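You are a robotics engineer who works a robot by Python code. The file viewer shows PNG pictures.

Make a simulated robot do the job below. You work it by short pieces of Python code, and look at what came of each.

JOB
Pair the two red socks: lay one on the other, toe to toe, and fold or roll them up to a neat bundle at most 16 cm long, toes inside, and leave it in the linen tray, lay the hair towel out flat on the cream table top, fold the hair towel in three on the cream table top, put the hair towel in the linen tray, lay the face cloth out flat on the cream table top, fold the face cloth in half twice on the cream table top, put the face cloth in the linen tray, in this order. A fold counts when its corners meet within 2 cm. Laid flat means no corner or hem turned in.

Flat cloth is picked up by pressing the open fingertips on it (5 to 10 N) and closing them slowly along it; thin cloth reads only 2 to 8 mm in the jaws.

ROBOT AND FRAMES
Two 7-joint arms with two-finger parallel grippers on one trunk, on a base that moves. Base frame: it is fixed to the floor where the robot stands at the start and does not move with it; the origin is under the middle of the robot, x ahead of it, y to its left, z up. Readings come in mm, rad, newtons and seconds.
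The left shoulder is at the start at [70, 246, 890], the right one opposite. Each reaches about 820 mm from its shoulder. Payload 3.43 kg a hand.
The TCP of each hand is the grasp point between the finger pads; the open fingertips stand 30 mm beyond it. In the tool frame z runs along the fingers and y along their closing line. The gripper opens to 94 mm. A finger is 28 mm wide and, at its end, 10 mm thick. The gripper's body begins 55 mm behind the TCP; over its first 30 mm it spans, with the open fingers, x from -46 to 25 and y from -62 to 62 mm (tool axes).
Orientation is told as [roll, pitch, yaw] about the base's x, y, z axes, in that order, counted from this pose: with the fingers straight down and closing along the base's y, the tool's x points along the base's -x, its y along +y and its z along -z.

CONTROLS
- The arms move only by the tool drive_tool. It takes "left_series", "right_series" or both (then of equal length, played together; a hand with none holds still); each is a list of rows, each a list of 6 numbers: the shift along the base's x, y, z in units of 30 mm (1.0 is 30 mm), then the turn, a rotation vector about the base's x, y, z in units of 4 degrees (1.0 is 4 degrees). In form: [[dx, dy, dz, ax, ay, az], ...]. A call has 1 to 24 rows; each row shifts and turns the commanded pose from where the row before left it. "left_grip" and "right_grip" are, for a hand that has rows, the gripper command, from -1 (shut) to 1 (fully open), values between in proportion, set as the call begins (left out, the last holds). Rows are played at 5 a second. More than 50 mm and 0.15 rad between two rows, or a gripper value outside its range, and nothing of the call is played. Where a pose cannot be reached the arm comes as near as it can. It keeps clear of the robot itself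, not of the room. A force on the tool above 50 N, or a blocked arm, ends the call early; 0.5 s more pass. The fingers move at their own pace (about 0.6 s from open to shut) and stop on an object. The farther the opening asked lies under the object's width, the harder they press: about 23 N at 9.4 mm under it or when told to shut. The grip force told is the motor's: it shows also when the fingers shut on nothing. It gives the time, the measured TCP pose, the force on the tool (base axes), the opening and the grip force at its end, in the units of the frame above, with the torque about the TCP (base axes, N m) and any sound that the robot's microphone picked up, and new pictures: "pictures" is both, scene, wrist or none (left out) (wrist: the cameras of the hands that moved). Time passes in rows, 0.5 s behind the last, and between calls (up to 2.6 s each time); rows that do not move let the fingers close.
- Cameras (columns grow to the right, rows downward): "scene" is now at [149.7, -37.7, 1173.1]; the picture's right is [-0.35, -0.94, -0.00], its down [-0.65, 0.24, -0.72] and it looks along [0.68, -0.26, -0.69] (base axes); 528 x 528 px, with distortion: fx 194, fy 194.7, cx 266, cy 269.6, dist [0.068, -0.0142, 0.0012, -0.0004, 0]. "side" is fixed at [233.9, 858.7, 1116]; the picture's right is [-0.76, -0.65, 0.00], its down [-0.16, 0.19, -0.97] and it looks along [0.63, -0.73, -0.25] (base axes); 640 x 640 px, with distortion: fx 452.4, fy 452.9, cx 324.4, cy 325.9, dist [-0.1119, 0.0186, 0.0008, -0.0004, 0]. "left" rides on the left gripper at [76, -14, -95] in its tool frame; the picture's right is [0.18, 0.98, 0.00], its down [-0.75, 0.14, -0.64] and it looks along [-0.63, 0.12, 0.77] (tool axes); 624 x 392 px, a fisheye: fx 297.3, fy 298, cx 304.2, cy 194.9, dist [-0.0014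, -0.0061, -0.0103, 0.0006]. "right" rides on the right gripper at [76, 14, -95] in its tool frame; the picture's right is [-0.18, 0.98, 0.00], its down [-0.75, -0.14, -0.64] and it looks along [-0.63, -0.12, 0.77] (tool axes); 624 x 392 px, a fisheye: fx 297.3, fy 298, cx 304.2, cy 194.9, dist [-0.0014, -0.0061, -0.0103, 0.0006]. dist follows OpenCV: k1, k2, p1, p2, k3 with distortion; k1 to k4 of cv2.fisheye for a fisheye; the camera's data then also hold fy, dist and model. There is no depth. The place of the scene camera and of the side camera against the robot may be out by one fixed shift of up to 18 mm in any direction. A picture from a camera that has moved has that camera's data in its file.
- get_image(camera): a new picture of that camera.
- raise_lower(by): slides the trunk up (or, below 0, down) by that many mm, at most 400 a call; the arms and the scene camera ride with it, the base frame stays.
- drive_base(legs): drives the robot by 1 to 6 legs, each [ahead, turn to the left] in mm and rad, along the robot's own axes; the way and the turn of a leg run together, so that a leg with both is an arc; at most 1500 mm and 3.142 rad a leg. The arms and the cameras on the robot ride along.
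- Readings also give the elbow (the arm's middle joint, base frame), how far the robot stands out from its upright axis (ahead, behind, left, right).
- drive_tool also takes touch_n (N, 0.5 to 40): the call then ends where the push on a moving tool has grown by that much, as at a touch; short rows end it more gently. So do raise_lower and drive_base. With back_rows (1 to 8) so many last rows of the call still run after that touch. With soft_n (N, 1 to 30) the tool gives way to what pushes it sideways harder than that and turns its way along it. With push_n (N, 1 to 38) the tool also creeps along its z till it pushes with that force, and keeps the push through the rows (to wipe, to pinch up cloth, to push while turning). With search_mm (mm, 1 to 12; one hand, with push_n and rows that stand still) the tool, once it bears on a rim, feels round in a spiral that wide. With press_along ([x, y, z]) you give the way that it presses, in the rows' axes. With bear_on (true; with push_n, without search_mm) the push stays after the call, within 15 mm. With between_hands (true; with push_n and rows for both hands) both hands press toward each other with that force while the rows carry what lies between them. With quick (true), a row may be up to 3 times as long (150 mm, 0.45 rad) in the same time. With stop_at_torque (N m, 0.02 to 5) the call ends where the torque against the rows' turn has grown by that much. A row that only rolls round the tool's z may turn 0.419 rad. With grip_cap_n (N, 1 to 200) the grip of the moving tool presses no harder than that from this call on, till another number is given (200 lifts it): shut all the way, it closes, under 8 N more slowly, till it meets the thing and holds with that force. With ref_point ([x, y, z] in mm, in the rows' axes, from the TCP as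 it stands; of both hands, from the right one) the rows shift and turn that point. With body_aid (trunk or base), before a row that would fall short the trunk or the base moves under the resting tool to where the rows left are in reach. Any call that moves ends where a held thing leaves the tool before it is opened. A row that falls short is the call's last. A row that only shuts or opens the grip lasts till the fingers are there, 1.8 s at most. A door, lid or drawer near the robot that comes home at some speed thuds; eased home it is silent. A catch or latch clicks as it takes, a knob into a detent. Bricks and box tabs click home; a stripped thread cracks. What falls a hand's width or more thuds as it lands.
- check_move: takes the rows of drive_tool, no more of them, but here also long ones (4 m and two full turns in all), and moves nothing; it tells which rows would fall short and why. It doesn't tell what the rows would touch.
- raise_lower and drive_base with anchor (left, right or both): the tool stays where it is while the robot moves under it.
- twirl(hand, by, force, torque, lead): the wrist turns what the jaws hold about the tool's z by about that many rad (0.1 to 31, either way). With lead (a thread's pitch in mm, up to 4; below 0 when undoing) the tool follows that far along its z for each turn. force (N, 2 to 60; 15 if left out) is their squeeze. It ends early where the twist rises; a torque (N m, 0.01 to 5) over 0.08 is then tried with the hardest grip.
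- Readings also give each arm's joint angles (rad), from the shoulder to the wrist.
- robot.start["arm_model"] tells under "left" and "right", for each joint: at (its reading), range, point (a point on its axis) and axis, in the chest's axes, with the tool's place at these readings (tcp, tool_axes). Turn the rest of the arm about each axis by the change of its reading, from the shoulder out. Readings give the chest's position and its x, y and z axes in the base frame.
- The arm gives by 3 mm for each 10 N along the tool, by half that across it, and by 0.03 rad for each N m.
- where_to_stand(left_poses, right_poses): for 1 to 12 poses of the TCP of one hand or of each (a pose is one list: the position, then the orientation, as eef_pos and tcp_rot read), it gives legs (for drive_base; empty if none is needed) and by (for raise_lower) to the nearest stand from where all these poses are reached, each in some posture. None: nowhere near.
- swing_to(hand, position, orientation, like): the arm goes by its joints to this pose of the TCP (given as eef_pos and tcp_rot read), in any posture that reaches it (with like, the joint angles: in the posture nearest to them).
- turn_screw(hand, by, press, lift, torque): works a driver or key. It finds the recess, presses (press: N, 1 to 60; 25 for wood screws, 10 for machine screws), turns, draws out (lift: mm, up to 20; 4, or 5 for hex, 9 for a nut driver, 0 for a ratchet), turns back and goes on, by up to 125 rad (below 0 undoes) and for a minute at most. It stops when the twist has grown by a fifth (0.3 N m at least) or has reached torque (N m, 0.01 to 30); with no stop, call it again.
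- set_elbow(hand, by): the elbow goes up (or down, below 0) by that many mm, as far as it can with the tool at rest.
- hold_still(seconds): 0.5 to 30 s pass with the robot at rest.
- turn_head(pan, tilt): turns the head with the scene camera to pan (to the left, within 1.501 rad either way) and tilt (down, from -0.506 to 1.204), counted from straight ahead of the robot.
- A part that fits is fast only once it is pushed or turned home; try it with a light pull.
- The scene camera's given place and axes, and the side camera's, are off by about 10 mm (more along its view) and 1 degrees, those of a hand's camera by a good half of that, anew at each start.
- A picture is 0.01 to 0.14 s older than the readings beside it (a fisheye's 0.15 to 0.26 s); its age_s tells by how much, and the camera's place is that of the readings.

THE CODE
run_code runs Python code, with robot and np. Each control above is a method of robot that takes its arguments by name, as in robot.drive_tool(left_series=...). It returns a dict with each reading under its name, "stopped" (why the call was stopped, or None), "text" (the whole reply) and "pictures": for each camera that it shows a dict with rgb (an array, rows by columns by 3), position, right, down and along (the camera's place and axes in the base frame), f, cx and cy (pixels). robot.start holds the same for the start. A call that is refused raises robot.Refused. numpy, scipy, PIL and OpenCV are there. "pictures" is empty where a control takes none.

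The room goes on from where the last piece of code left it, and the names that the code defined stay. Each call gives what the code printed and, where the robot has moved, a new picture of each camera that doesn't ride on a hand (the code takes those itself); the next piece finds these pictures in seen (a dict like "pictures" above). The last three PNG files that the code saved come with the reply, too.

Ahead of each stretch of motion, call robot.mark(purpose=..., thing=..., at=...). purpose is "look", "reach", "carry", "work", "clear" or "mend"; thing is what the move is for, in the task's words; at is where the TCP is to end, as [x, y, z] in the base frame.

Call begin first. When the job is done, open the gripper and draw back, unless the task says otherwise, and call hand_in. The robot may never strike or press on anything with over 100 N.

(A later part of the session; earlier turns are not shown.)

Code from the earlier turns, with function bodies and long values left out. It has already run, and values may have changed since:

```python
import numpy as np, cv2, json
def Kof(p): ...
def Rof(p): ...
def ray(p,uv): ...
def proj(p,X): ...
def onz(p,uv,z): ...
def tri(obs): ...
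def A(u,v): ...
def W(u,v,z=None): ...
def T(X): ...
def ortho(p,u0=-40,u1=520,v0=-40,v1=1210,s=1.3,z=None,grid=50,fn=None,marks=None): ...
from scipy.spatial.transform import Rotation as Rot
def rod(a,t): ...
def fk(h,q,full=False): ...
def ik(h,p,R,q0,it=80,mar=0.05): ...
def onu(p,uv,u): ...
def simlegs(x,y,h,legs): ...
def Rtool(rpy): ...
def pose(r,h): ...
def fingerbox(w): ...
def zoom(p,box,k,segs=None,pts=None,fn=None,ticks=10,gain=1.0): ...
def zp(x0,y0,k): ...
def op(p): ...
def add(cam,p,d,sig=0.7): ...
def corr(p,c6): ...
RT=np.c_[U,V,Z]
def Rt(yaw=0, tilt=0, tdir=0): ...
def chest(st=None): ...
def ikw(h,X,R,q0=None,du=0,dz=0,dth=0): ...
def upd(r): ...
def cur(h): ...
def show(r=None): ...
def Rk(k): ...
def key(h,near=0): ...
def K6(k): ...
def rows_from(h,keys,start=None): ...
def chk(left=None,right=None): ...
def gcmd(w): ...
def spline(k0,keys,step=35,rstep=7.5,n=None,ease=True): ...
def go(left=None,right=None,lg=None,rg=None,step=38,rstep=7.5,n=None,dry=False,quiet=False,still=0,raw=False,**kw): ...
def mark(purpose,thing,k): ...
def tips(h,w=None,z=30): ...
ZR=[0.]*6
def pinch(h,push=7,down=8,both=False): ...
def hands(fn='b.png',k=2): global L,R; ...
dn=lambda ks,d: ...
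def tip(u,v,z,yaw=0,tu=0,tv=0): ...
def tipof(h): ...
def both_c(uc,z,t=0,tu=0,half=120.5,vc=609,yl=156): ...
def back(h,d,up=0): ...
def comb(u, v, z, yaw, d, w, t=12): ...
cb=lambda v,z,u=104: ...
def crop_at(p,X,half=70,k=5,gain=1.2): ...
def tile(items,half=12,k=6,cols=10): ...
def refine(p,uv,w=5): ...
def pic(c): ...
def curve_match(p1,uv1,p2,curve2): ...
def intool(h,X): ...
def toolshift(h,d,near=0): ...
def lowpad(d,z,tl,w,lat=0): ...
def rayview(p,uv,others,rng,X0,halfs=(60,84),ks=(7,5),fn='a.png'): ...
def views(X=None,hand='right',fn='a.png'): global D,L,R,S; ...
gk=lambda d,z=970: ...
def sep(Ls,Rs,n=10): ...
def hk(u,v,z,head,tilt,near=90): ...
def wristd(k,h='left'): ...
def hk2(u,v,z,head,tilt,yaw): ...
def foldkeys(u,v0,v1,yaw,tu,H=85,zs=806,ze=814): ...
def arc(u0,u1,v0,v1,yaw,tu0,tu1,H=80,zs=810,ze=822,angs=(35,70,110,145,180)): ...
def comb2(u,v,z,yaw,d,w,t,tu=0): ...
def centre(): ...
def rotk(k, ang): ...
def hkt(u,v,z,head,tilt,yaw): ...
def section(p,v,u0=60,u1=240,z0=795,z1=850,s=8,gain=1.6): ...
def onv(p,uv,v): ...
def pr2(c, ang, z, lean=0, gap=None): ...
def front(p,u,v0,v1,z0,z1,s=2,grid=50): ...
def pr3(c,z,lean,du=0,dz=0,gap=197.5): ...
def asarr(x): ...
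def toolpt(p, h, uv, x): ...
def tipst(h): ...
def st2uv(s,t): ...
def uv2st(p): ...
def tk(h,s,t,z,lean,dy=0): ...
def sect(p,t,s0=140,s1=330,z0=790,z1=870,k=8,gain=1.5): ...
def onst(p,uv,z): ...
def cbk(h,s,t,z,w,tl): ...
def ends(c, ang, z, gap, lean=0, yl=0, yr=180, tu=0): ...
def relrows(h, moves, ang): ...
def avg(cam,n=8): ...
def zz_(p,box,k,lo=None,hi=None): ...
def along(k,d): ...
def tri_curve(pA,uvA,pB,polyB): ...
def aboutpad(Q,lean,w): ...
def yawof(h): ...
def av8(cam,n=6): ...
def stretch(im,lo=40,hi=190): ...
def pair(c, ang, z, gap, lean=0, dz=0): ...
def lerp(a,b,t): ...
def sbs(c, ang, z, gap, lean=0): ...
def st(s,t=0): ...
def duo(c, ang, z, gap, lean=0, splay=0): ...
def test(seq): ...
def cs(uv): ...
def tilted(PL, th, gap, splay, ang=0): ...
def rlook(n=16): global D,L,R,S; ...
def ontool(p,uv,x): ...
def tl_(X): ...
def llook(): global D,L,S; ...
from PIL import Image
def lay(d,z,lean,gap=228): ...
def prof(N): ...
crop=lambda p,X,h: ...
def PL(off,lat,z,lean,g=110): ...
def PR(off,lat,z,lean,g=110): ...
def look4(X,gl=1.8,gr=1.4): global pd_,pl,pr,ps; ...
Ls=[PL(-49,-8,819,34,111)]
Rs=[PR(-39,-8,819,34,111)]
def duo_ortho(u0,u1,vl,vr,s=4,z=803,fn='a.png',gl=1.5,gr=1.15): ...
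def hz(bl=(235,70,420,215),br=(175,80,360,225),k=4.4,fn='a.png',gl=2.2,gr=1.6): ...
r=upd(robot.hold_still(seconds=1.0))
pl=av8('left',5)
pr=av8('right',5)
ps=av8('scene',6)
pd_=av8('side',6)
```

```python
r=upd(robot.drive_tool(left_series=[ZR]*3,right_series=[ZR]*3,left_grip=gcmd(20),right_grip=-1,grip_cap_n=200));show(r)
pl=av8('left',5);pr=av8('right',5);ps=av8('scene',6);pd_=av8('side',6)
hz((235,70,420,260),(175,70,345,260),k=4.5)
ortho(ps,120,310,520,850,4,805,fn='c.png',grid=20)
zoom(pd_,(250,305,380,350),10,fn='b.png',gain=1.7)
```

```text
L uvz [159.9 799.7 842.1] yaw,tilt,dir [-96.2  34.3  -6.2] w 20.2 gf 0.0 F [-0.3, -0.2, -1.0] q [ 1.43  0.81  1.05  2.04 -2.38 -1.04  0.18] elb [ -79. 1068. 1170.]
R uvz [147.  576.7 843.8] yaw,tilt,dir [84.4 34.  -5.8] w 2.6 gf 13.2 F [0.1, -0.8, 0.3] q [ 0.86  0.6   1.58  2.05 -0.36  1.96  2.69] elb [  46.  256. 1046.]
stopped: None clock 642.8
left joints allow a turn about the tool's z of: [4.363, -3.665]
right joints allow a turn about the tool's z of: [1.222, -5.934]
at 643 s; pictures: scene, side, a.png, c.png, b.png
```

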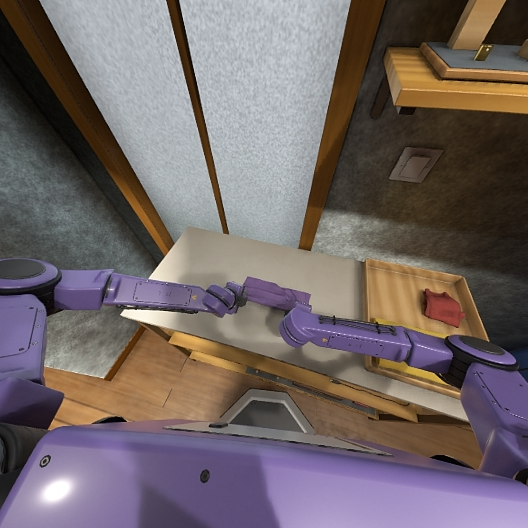

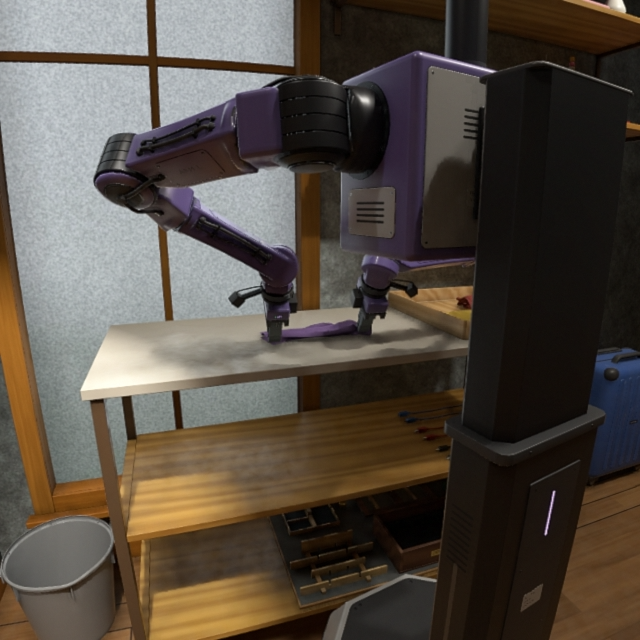

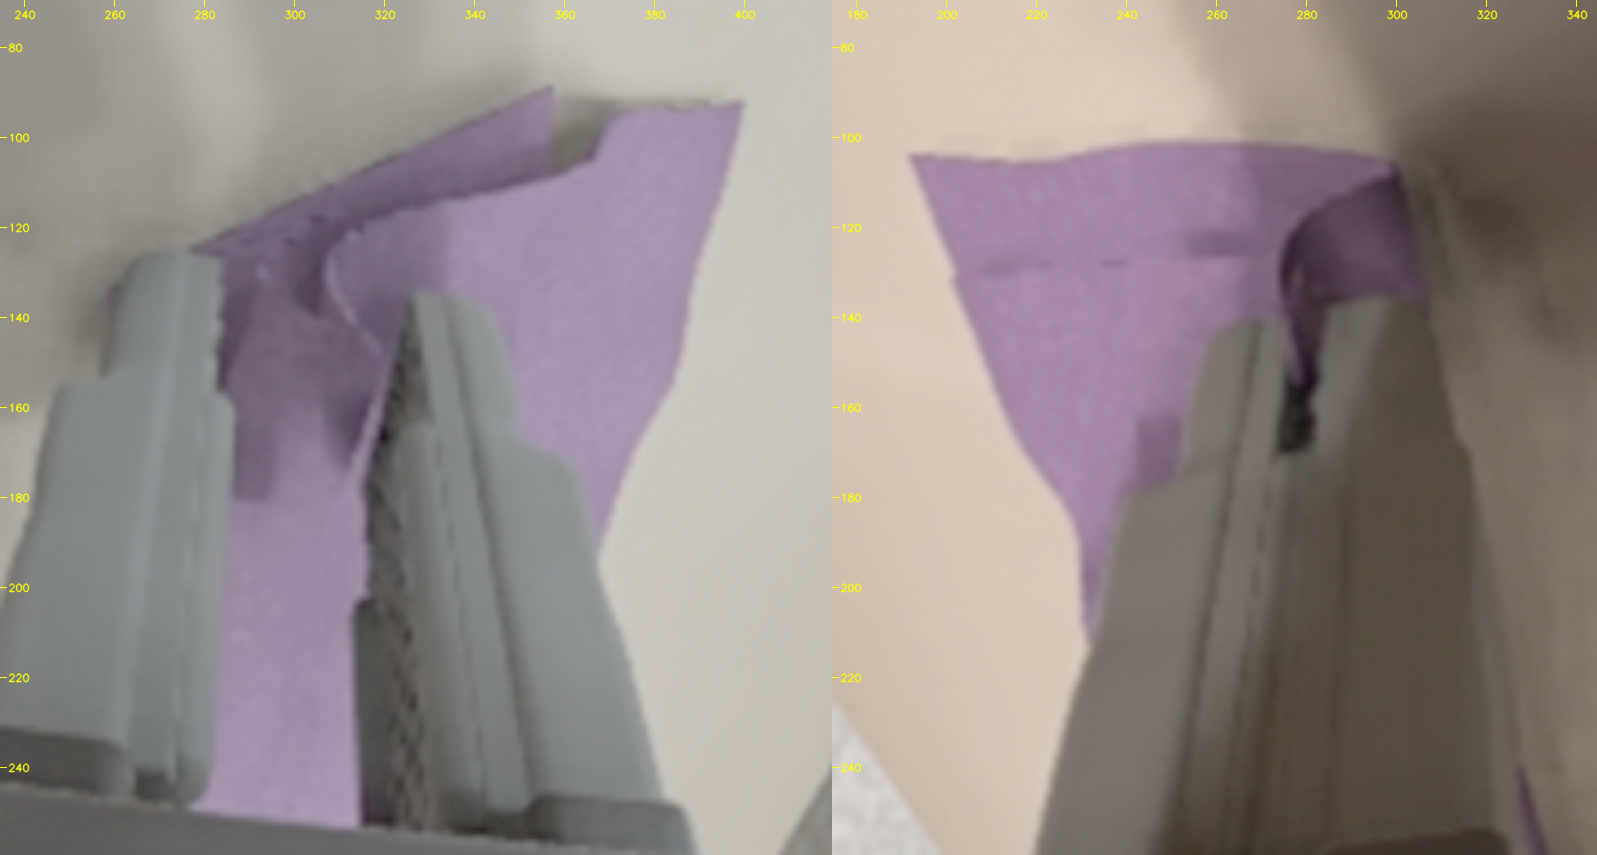

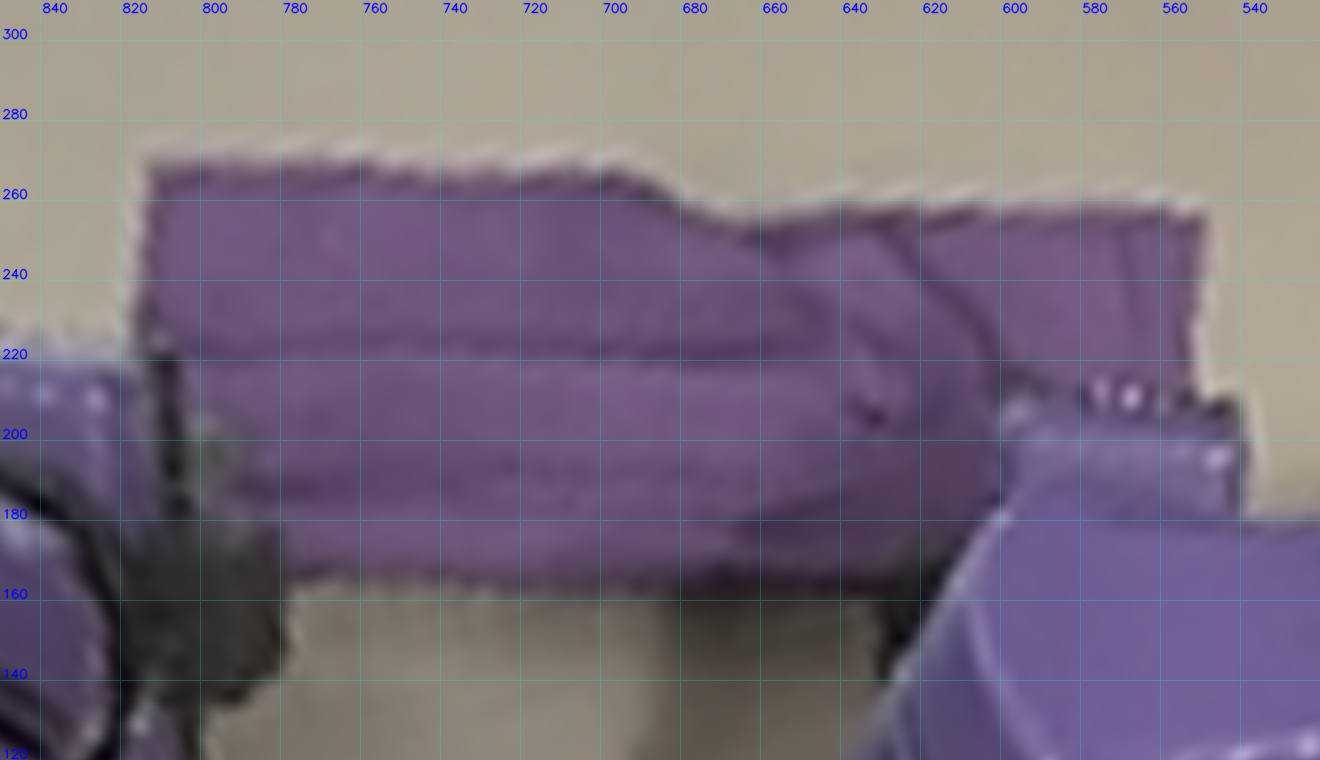

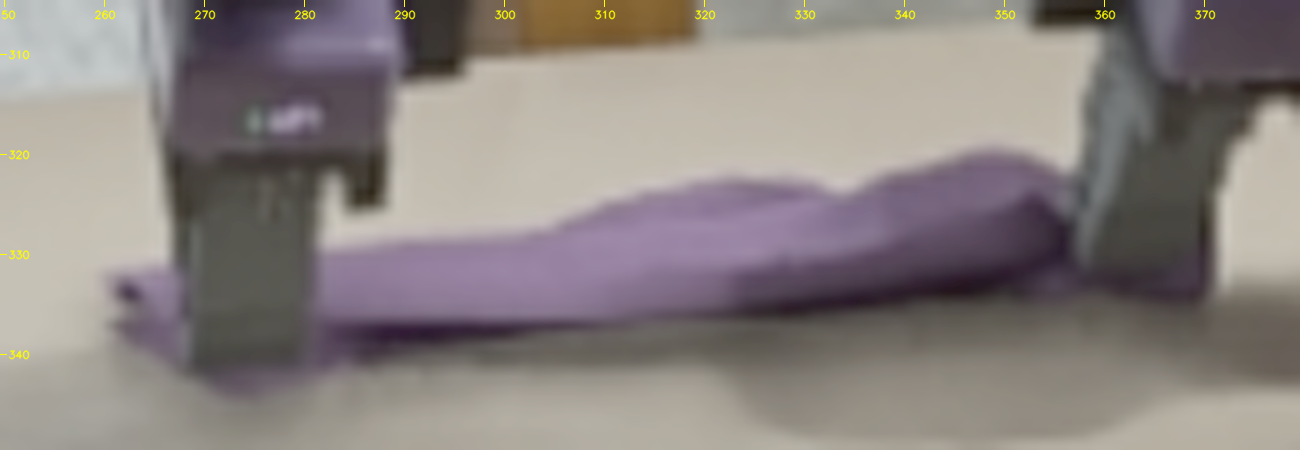

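```python
kr=key('right',84);kl=key('left',-96)
RS=[tip(168,590,870,84,22,0),tip(175,625,980,90,8,0),tip(180,640,1085,125,0,0),tip(180,640,1125,195,0,4),tip(180,640,1130,262,0,12)]
LS=[tip(150,806,850,-96,30,-3),tip(140,850,910,-94,20,-15),tip(160,860,975,-92,10,-35),tip(175,830,1010,-90,5,-52),tip(180,810,1020,-90,3,-62)]
print(test(list(zip(LS,RS))))
r=go(left=LS,right=RS,dry=True,step=30,rstep=7.5)
```

```text
every row is in reach
33 rows: every row is in reach
at 643 s; pictures: scene, side
```

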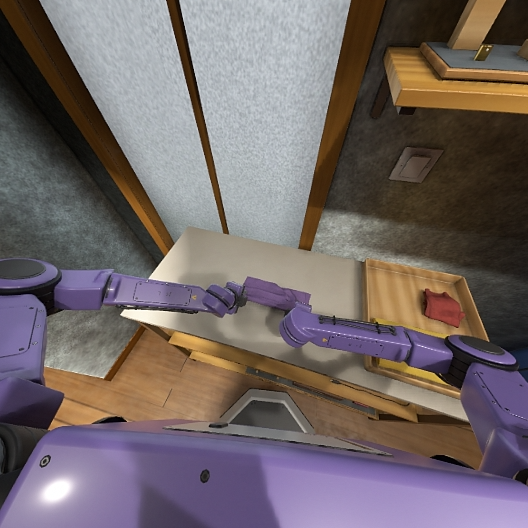

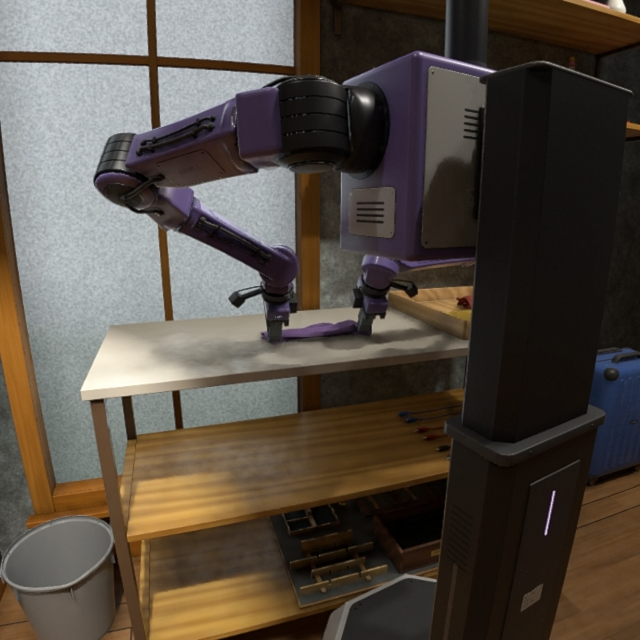

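```python
RS=[tip(168,590,870,84,22,0),tip(170,625,980,95,8,0),tip(168,640,1085,135,0,5),tip(165,640,1118,200,0,22),tip(165,640,1116,266,0,45)]
LS=[tip(150,806,850,-96,30,-3),tip(140,850,910,-94,20,-15),tip(155,865,975,-92,10,-35),tip(165,845,1010,-90,4,-50),tip(168,825,1020,-90,0,-58)]
print(test(list(zip(LS,RS))))
r=go(left=LS,right=RS,dry=True,step=30,rstep=7.5)
if 'every row' in r['text']:
    mark('mend','face cloth',RS[-1])
    r=go(left=LS,right=RS,step=30,rstep=7.5)
    upd(robot.hold_still(seconds=1.0))
    pl=av8('left',5);pr=av8('right',5);ps=av8('scene',6);pd_=av8('side',6)
    X=W(165,660,980)
    zoom(ps,crop(ps,X,60),8,fn='b.png',gain=1.6);zoom(pd_,crop(pd_,X,90),6,fn='c.png',gain=1.6)
    hands('h.png')
```

```text
every row is in reach
32 rows: every row is in reach
L uvz [ 168.2  848.9 1036.8] yaw,tilt,dir [-90.   57.6 -89.8] w 20.2 gf 0.1 F [-0.3, 0.5, 0.3] q [ 1.65  1.09  1.26  1.67 -0.14 -1.31 -1.2 ] elb [-143. 1110. 1213.]
R uvz [ 165.4  619.5 1137.1] yaw,tilt,dir [-94.5  45.1  89.9] w 2.6 gf 12.9 F [-0.1, -0.2, -0.9] q [ 1.15  0.85  2.21  2.1   1.25  1.44 -0.58] elb [  56.  195. 1142.]
stopped: None clock 650.4
left joints allow a turn about the tool's z of: [2.094, -4.887]
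right joints allow a turn about the tool's z of: [3.665, -2.443]
at 654 s; pictures: scene, side, b.png, c.png, h.png
```

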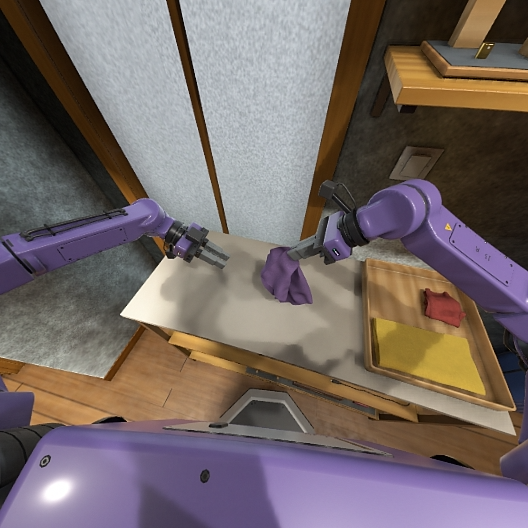

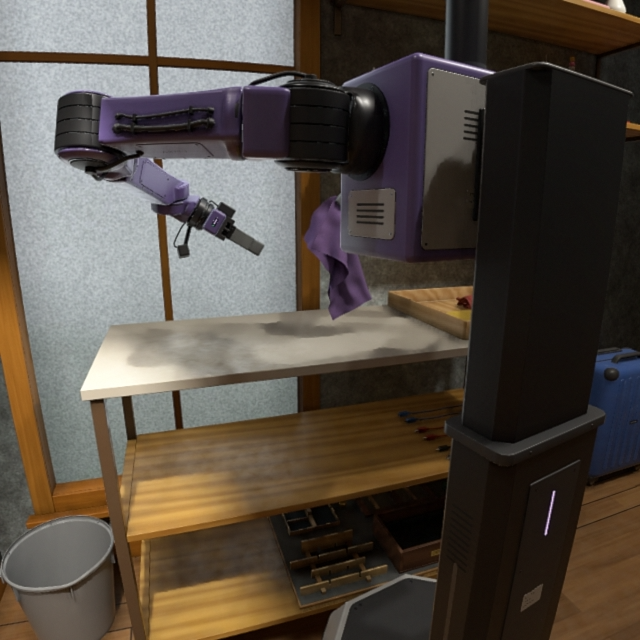

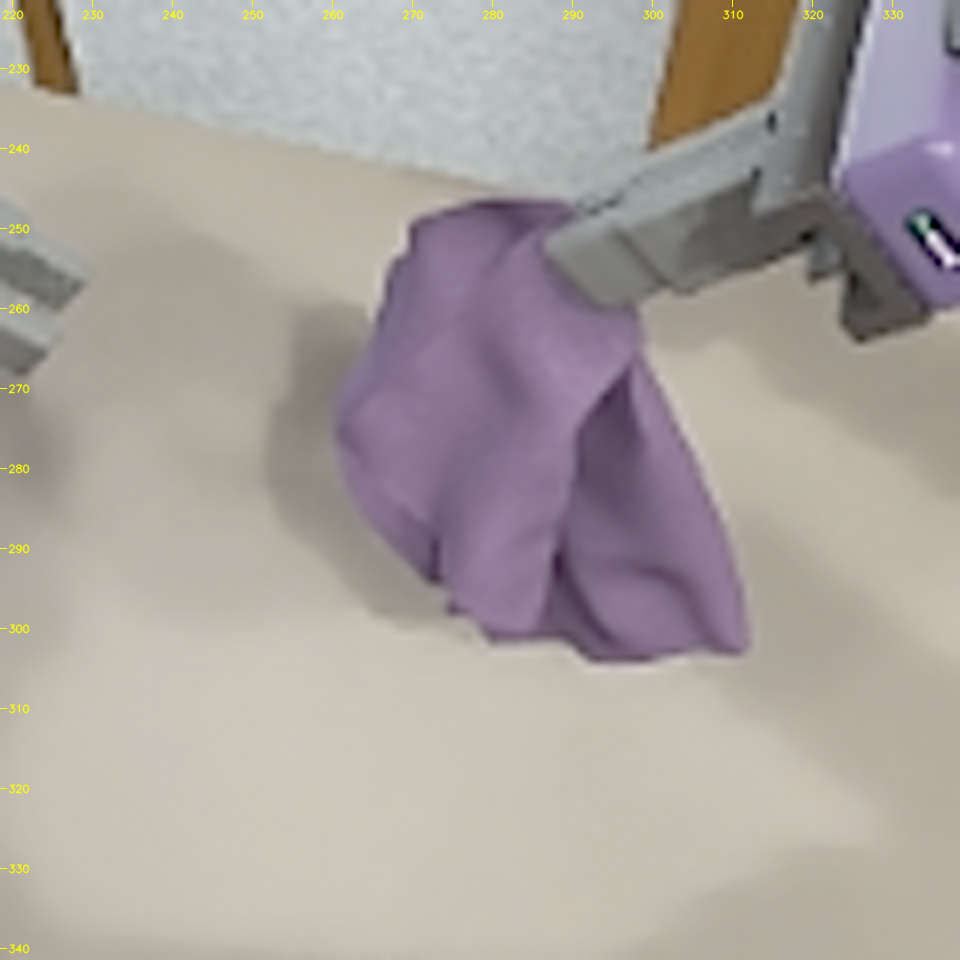

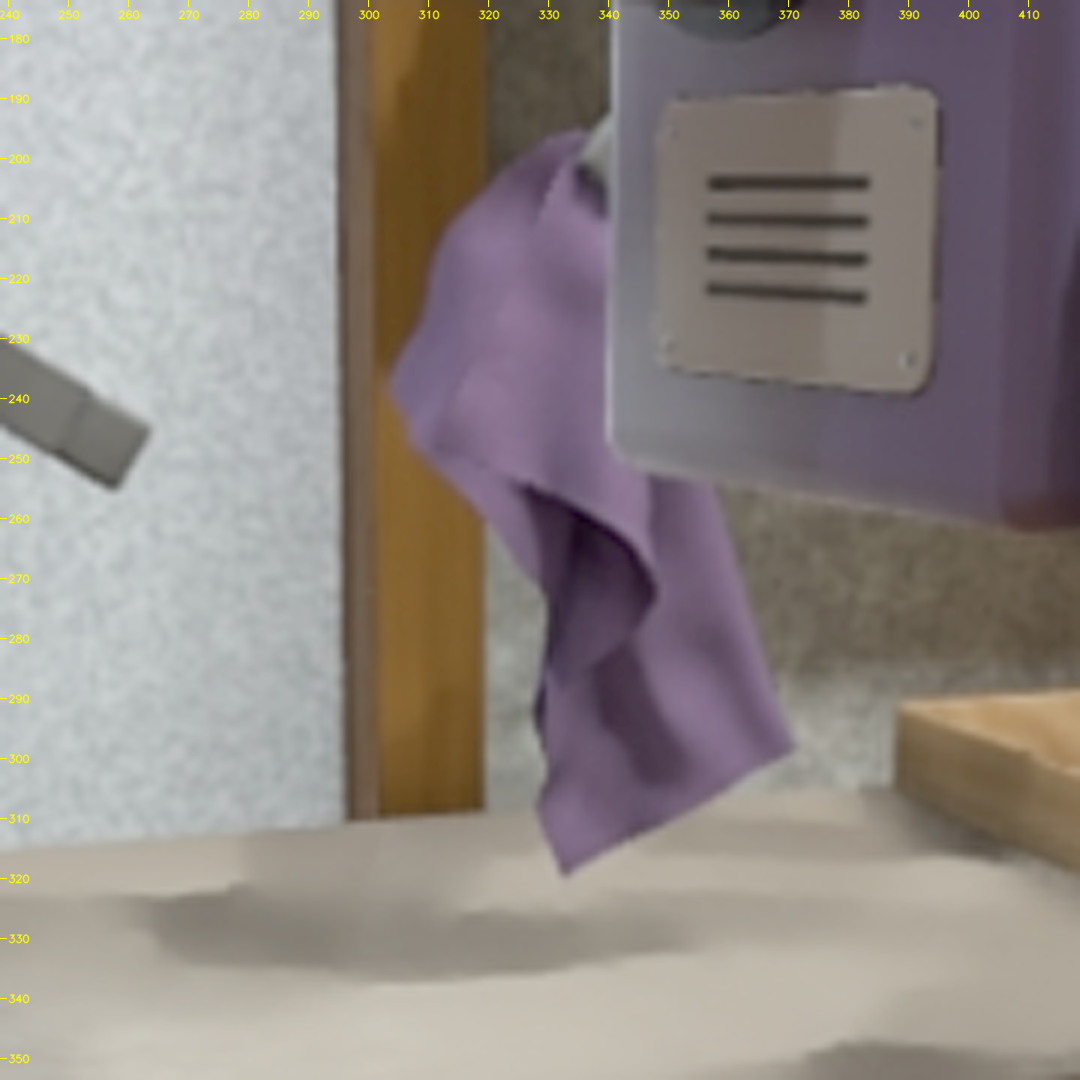

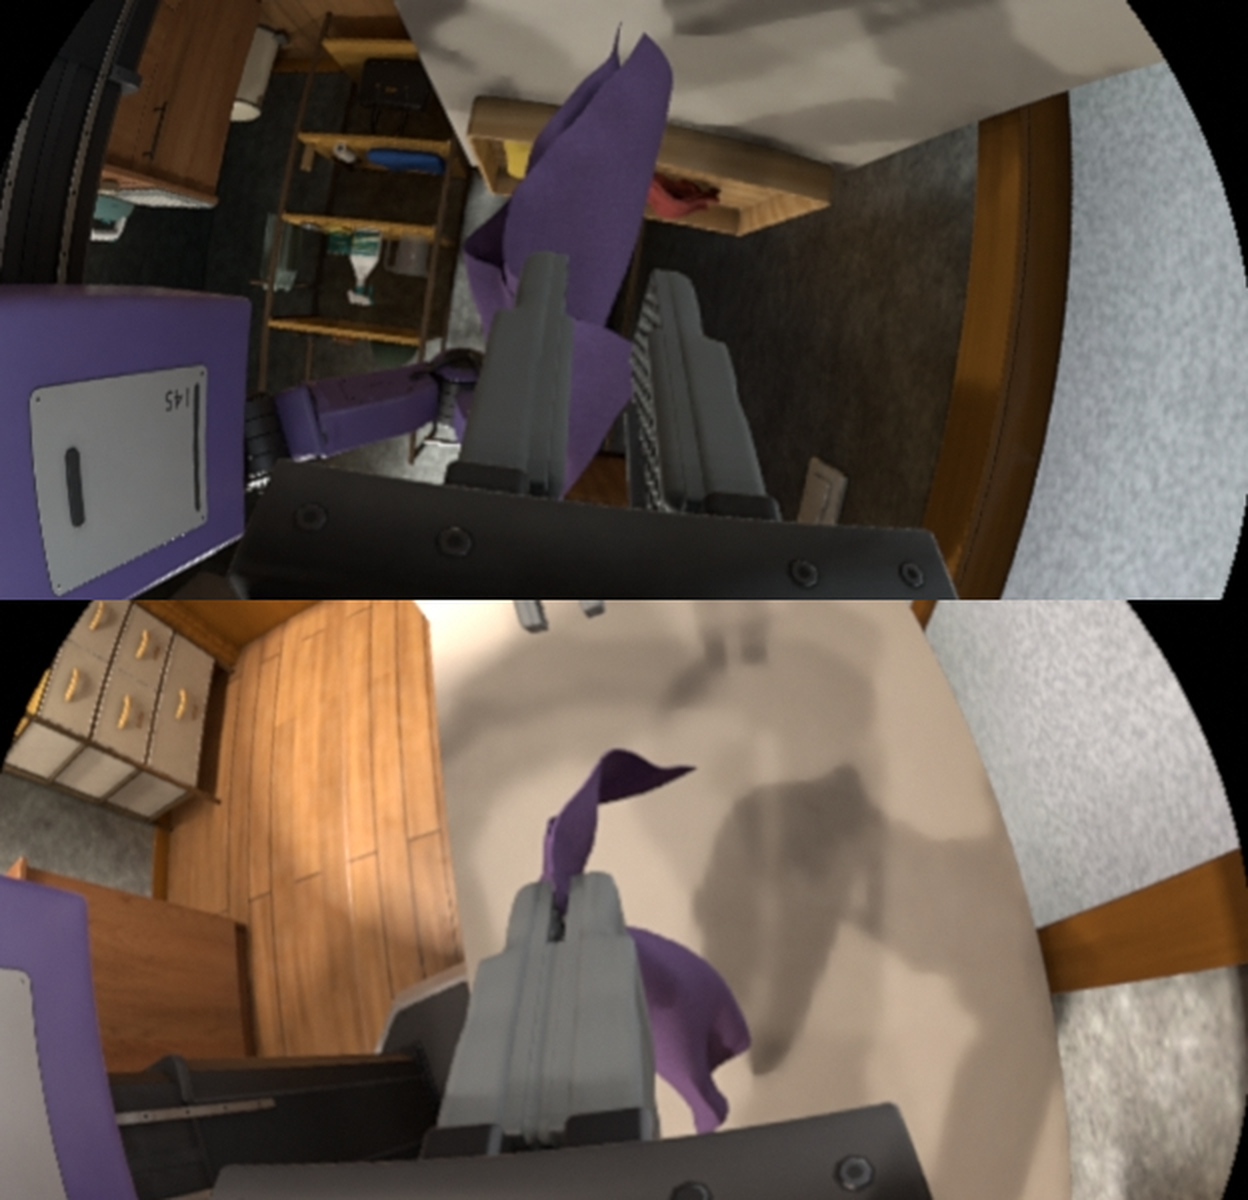

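```python
pl=av8('left',8);pr=av8('right',8);ps=av8('scene',12);pd_=av8('side',12)
zoom(pd_,(295,188,375,325),9,fn='a.png',gain=1.8)
hz((220,0,350,260),(255,60,385,280),k=5,gl=2.6,gr=1.7,fn='b.png')
zoom(ps,(255,240,318,310),15,fn='c.png',gain=1.7)
```

```text
at 654 s; pictures: a.png, b.png, c.png
```

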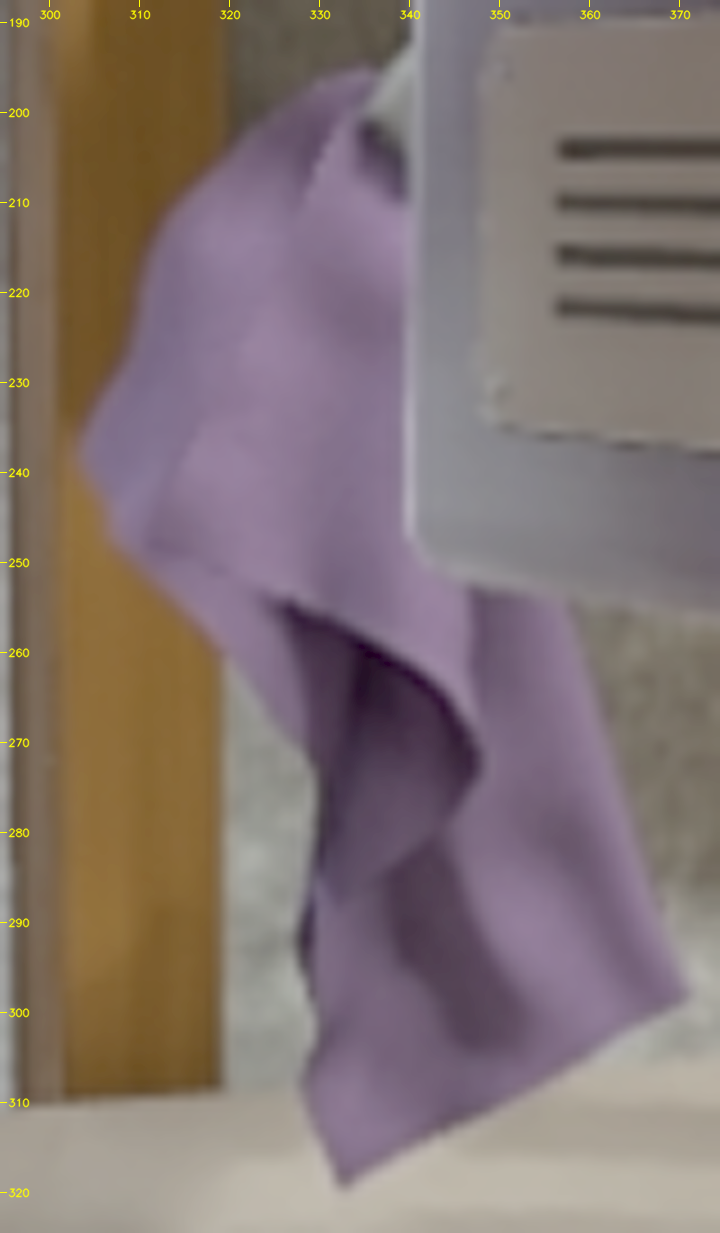

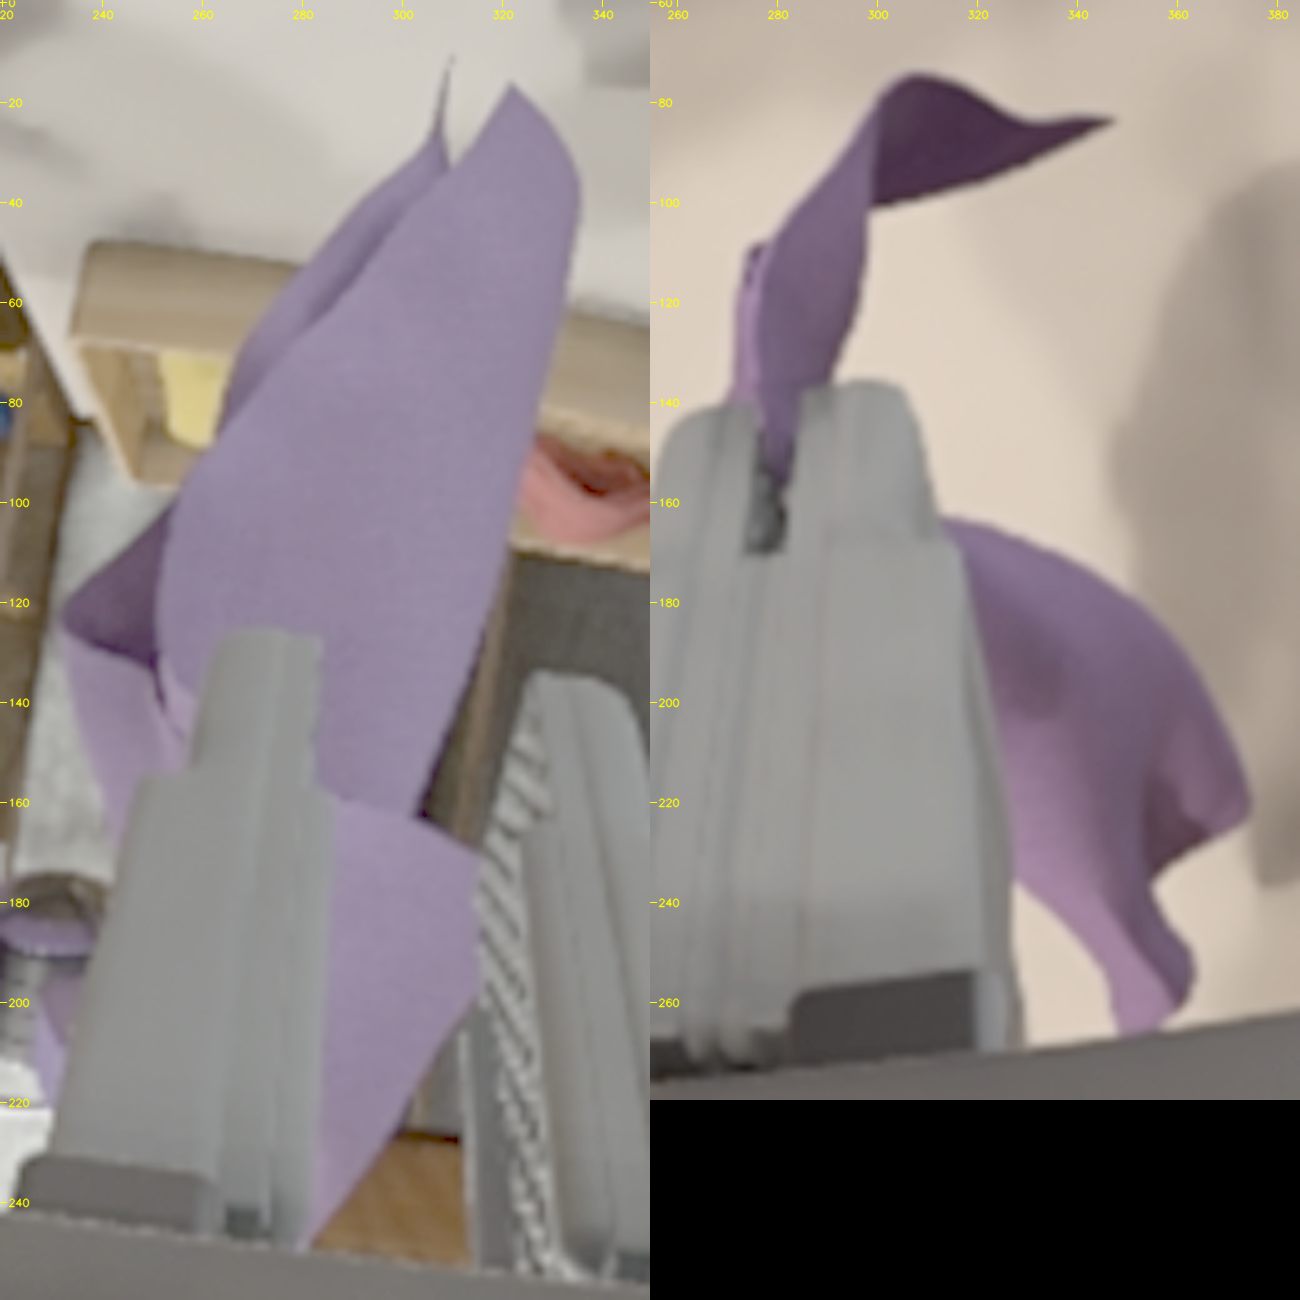

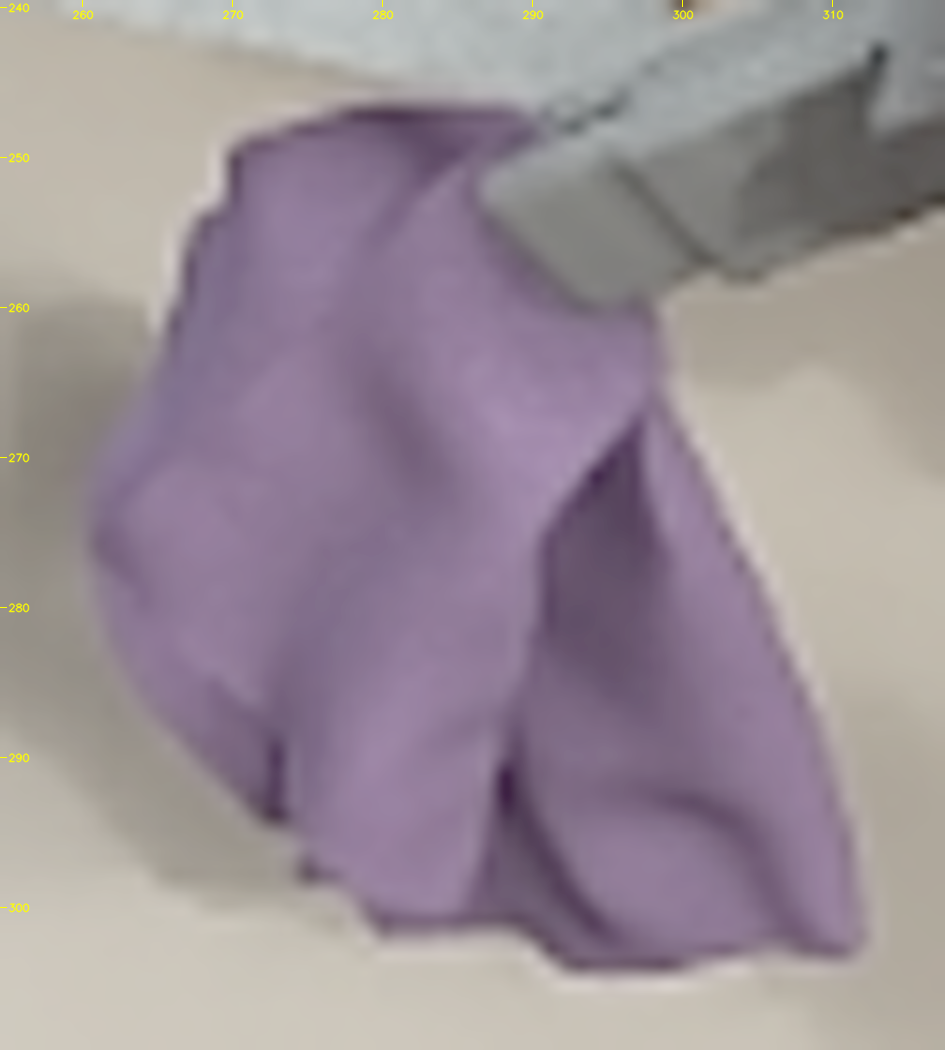

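```python
def tr(nm,obs):
    X,e=tri(obs);print(nm,T(X).round(1),np.round(e,1));return T(X)
A_=tr('A r+side',[(pr,(347,84)),(pd_,(303,237.5))])
tr('A r+side+left',[(pr,(347,84)),(pd_,(303,237.5)),(pl,(315,170))])
tr('hem bend',[(pr,(307,74)),(pd_,(312,212))])
tr('hem bend2',[(pr,(307,74)),(ps,(270,250))])
tr('low hem',[(pr,(299,101)),(pd_,(306.5,247))])
tr('B',[(pr,(276,108)),(pd_,(310.5,248))])
tr('B2',[(ps,(261,276)),(pd_,(310.5,248))])
tr('bottom1',[(pl,(310,11)),(pd_,(333,319.5))])
tr('bottom2',[(pl,(322,16.5)),(pd_,(328,294))])
tr('wave',[(pl,(232,123)),(pd_,(348,272))])
for nm,p in (('scene',ps),('left',pl),('right',pr),('side',pd_)): print(nm,np.round(proj(p,W(*A_)),1))
```

```text
A r+side [ 208.5  711.6 1040.1] [0.6 0.2]
A r+side+left [ 202.3  712.6 1036. ] [7.8 2.1 9.6]
hem bend [ 183.5  696.5 1099.3] [1.3 0.3]
hem bend2 [ 182.6  698.2 1092.9] [1.4 0.3]
low hem [ 166.   715.5 1021.4] [0.8 0.3]
B [ 144.7  713.5 1021.2] [0.4 0.2]
B2 [ 145.1  712.5 1020.8] [0.2 0.2]
bottom1 [171.3 649.1 844.8] [0. 0.]
bottom2 [183.9 668.3 885.3] [20.   9.6]
wave [102.9 638.2 981.4] [10.4  5.4]
scene [[267.2 254.5]]
left [[327.5 182.1]]
right [[347.   83.4]]
side [[303.2 237.6]]
at 654 s; pictures: none, as the robot has not moved
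```

```python
from scipy.optimize import least_squares
def keyRt(tp,zt,xt,yaw0):
    zt=np.array(zt,float);zt/=np.linalg.norm(zt);xt=np.array(xt,float);xt-=zt*(xt@zt);xt/=np.linalg.norm(xt)
    Rt=np.c_[xt,np.cross(zt,xt),zt]
    hd=np.arctan2(zt[1],zt[0]);tl=np.degrees(np.arccos(-zt[2]))
    s=least_squares(lambda q:Rot.from_matrix((RT.T@Rk(np.r_[0,0,0,q])).T@Rt).as_rotvec(),[yaw0,tl*np.cos(hd),tl*np.sin(hd)])
    assert s.cost<1e-8
    return tip(*tp,*s.x)
def Rz(d): return Rot.from_euler('z',d,degrees=True).as_matrix()
psi=58
kr=key('right',266);tp0=along(kr,30)[:3];tp1=np.array([150,700,1108.])
Rr=RT.T@Rk(kr)
kR=keyRt(tp1,Rz(psi)@Rr[:,2],Rz(psi)@Rr[:,0],266+psi)
kRm=keyRt((tp0+tp1)/2,Rz(psi/2)@Rr[:,2],Rz(psi/2)@Rr[:,0],266+psi/2)
A1=tp1+Rz(psi)@(A_-tp0)
dl=Rz(psi)@np.array([-0.91,0.09,-0.41]);ds=Rz(psi)@np.array([-0.40,-0.24,0.89])
kG=keyRt(A1+24*dl+15*ds,dl,-ds,-130);kP=along(kG,-70)
kl=key('left',-90);kLm=(kl+kP)/2+np.array([0,25,0,0,0,0])
print(A1.round(),np.round([kR,kG,kP],1))
print(test([(kLm,kRm),(kP,kR),(kG,kR)]))
```

```text
[ 113.  774. 1032.] [[ 168.   688.7 1129.2  323.5  -38.2   23.9]
 [ 115.9  771.1 1047.7 -111.6  -40.2  -52.1]
 [ 154.9  821.6 1076.3 -111.6  -40.2  -52.1]]
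every row is in reach
at 654 s; pictures: scene, side
```

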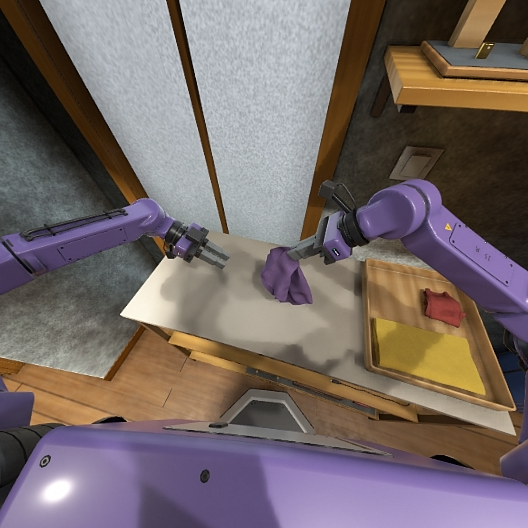

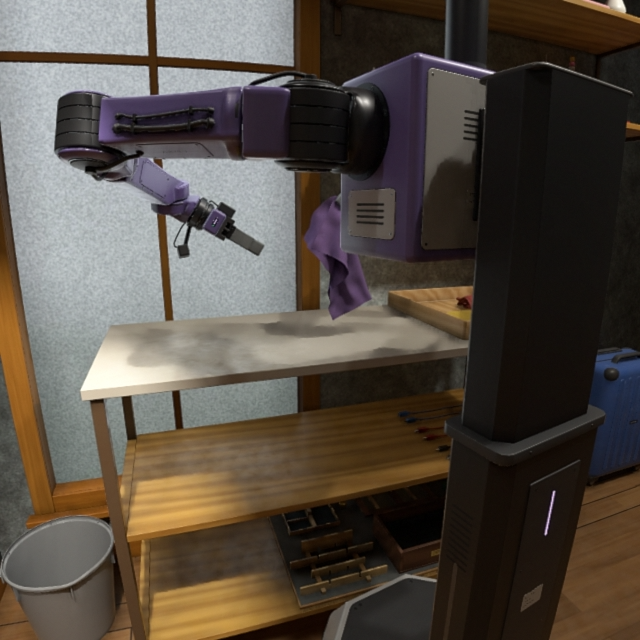

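```python
r=go(left=[kLm,kP],right=[kRm,kR],dry=True,step=22,rstep=6)
if 'every row' in r['text']:
    mark('mend','face cloth',kP)
    r=go(left=[kLm,kP],right=[kRm,kR],lg=28,step=22,rstep=6)
    upd(robot.hold_still(seconds=1.0))
    pl=av8('left',6);pr=av8('right',6);ps=av8('scene',8);pd_=av8('side',8)
    X=W(120,740,1020)
    zoom(ps,crop(ps,X,50),10,fn='b.png',gain=1.6);zoom(pd_,crop(pd_,X,70),7,fn='c.png',gain=1.6)
    hz((220,20,390,260),(240,0,410,240),k=4.5,gl=2.2,gr=1.5)
    for nm,p in (('scene',ps),('left',pl),('right',pr),('side',pd_)): print(nm,np.round(proj(p,W(*A1)),1))
```

```text
15 rows: every row is in reach
L uvz [ 155.1  823.7 1076.3] yaw,tilt,dir [-111.5   66.2 -127.8] w 28.2 gf 0.1 F [0.4, 0.7, -0.7] q [ 1.66  0.71  1.25  1.28  0.42 -2.16 -0.87] elb [ -56. 1048. 1226.]
R uvz [ 167.6  688.4 1130.8] yaw,tilt,dir [-36.4  45.  148. ] w 2.7 gf 12.6 F [-0.3, -0.7, -0.2] q [ 1.45  0.35  1.89  1.35  1.5   2.04 -1.91] elb [ 116.  335. 1187.]
stopped: None clock 657.2
left joints allow a turn about the tool's z of: [2.967, -4.363]
right joints allow a turn about the tool's z of: [4.887, -1.047]
scene [[235.5 278.2]]
left [[306.5  97.2]]
right [[347.9  83.1]]
side [[287.6 245. ]]
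at 658 s; pictures: scene, side, b.png, c.png, a.png
```

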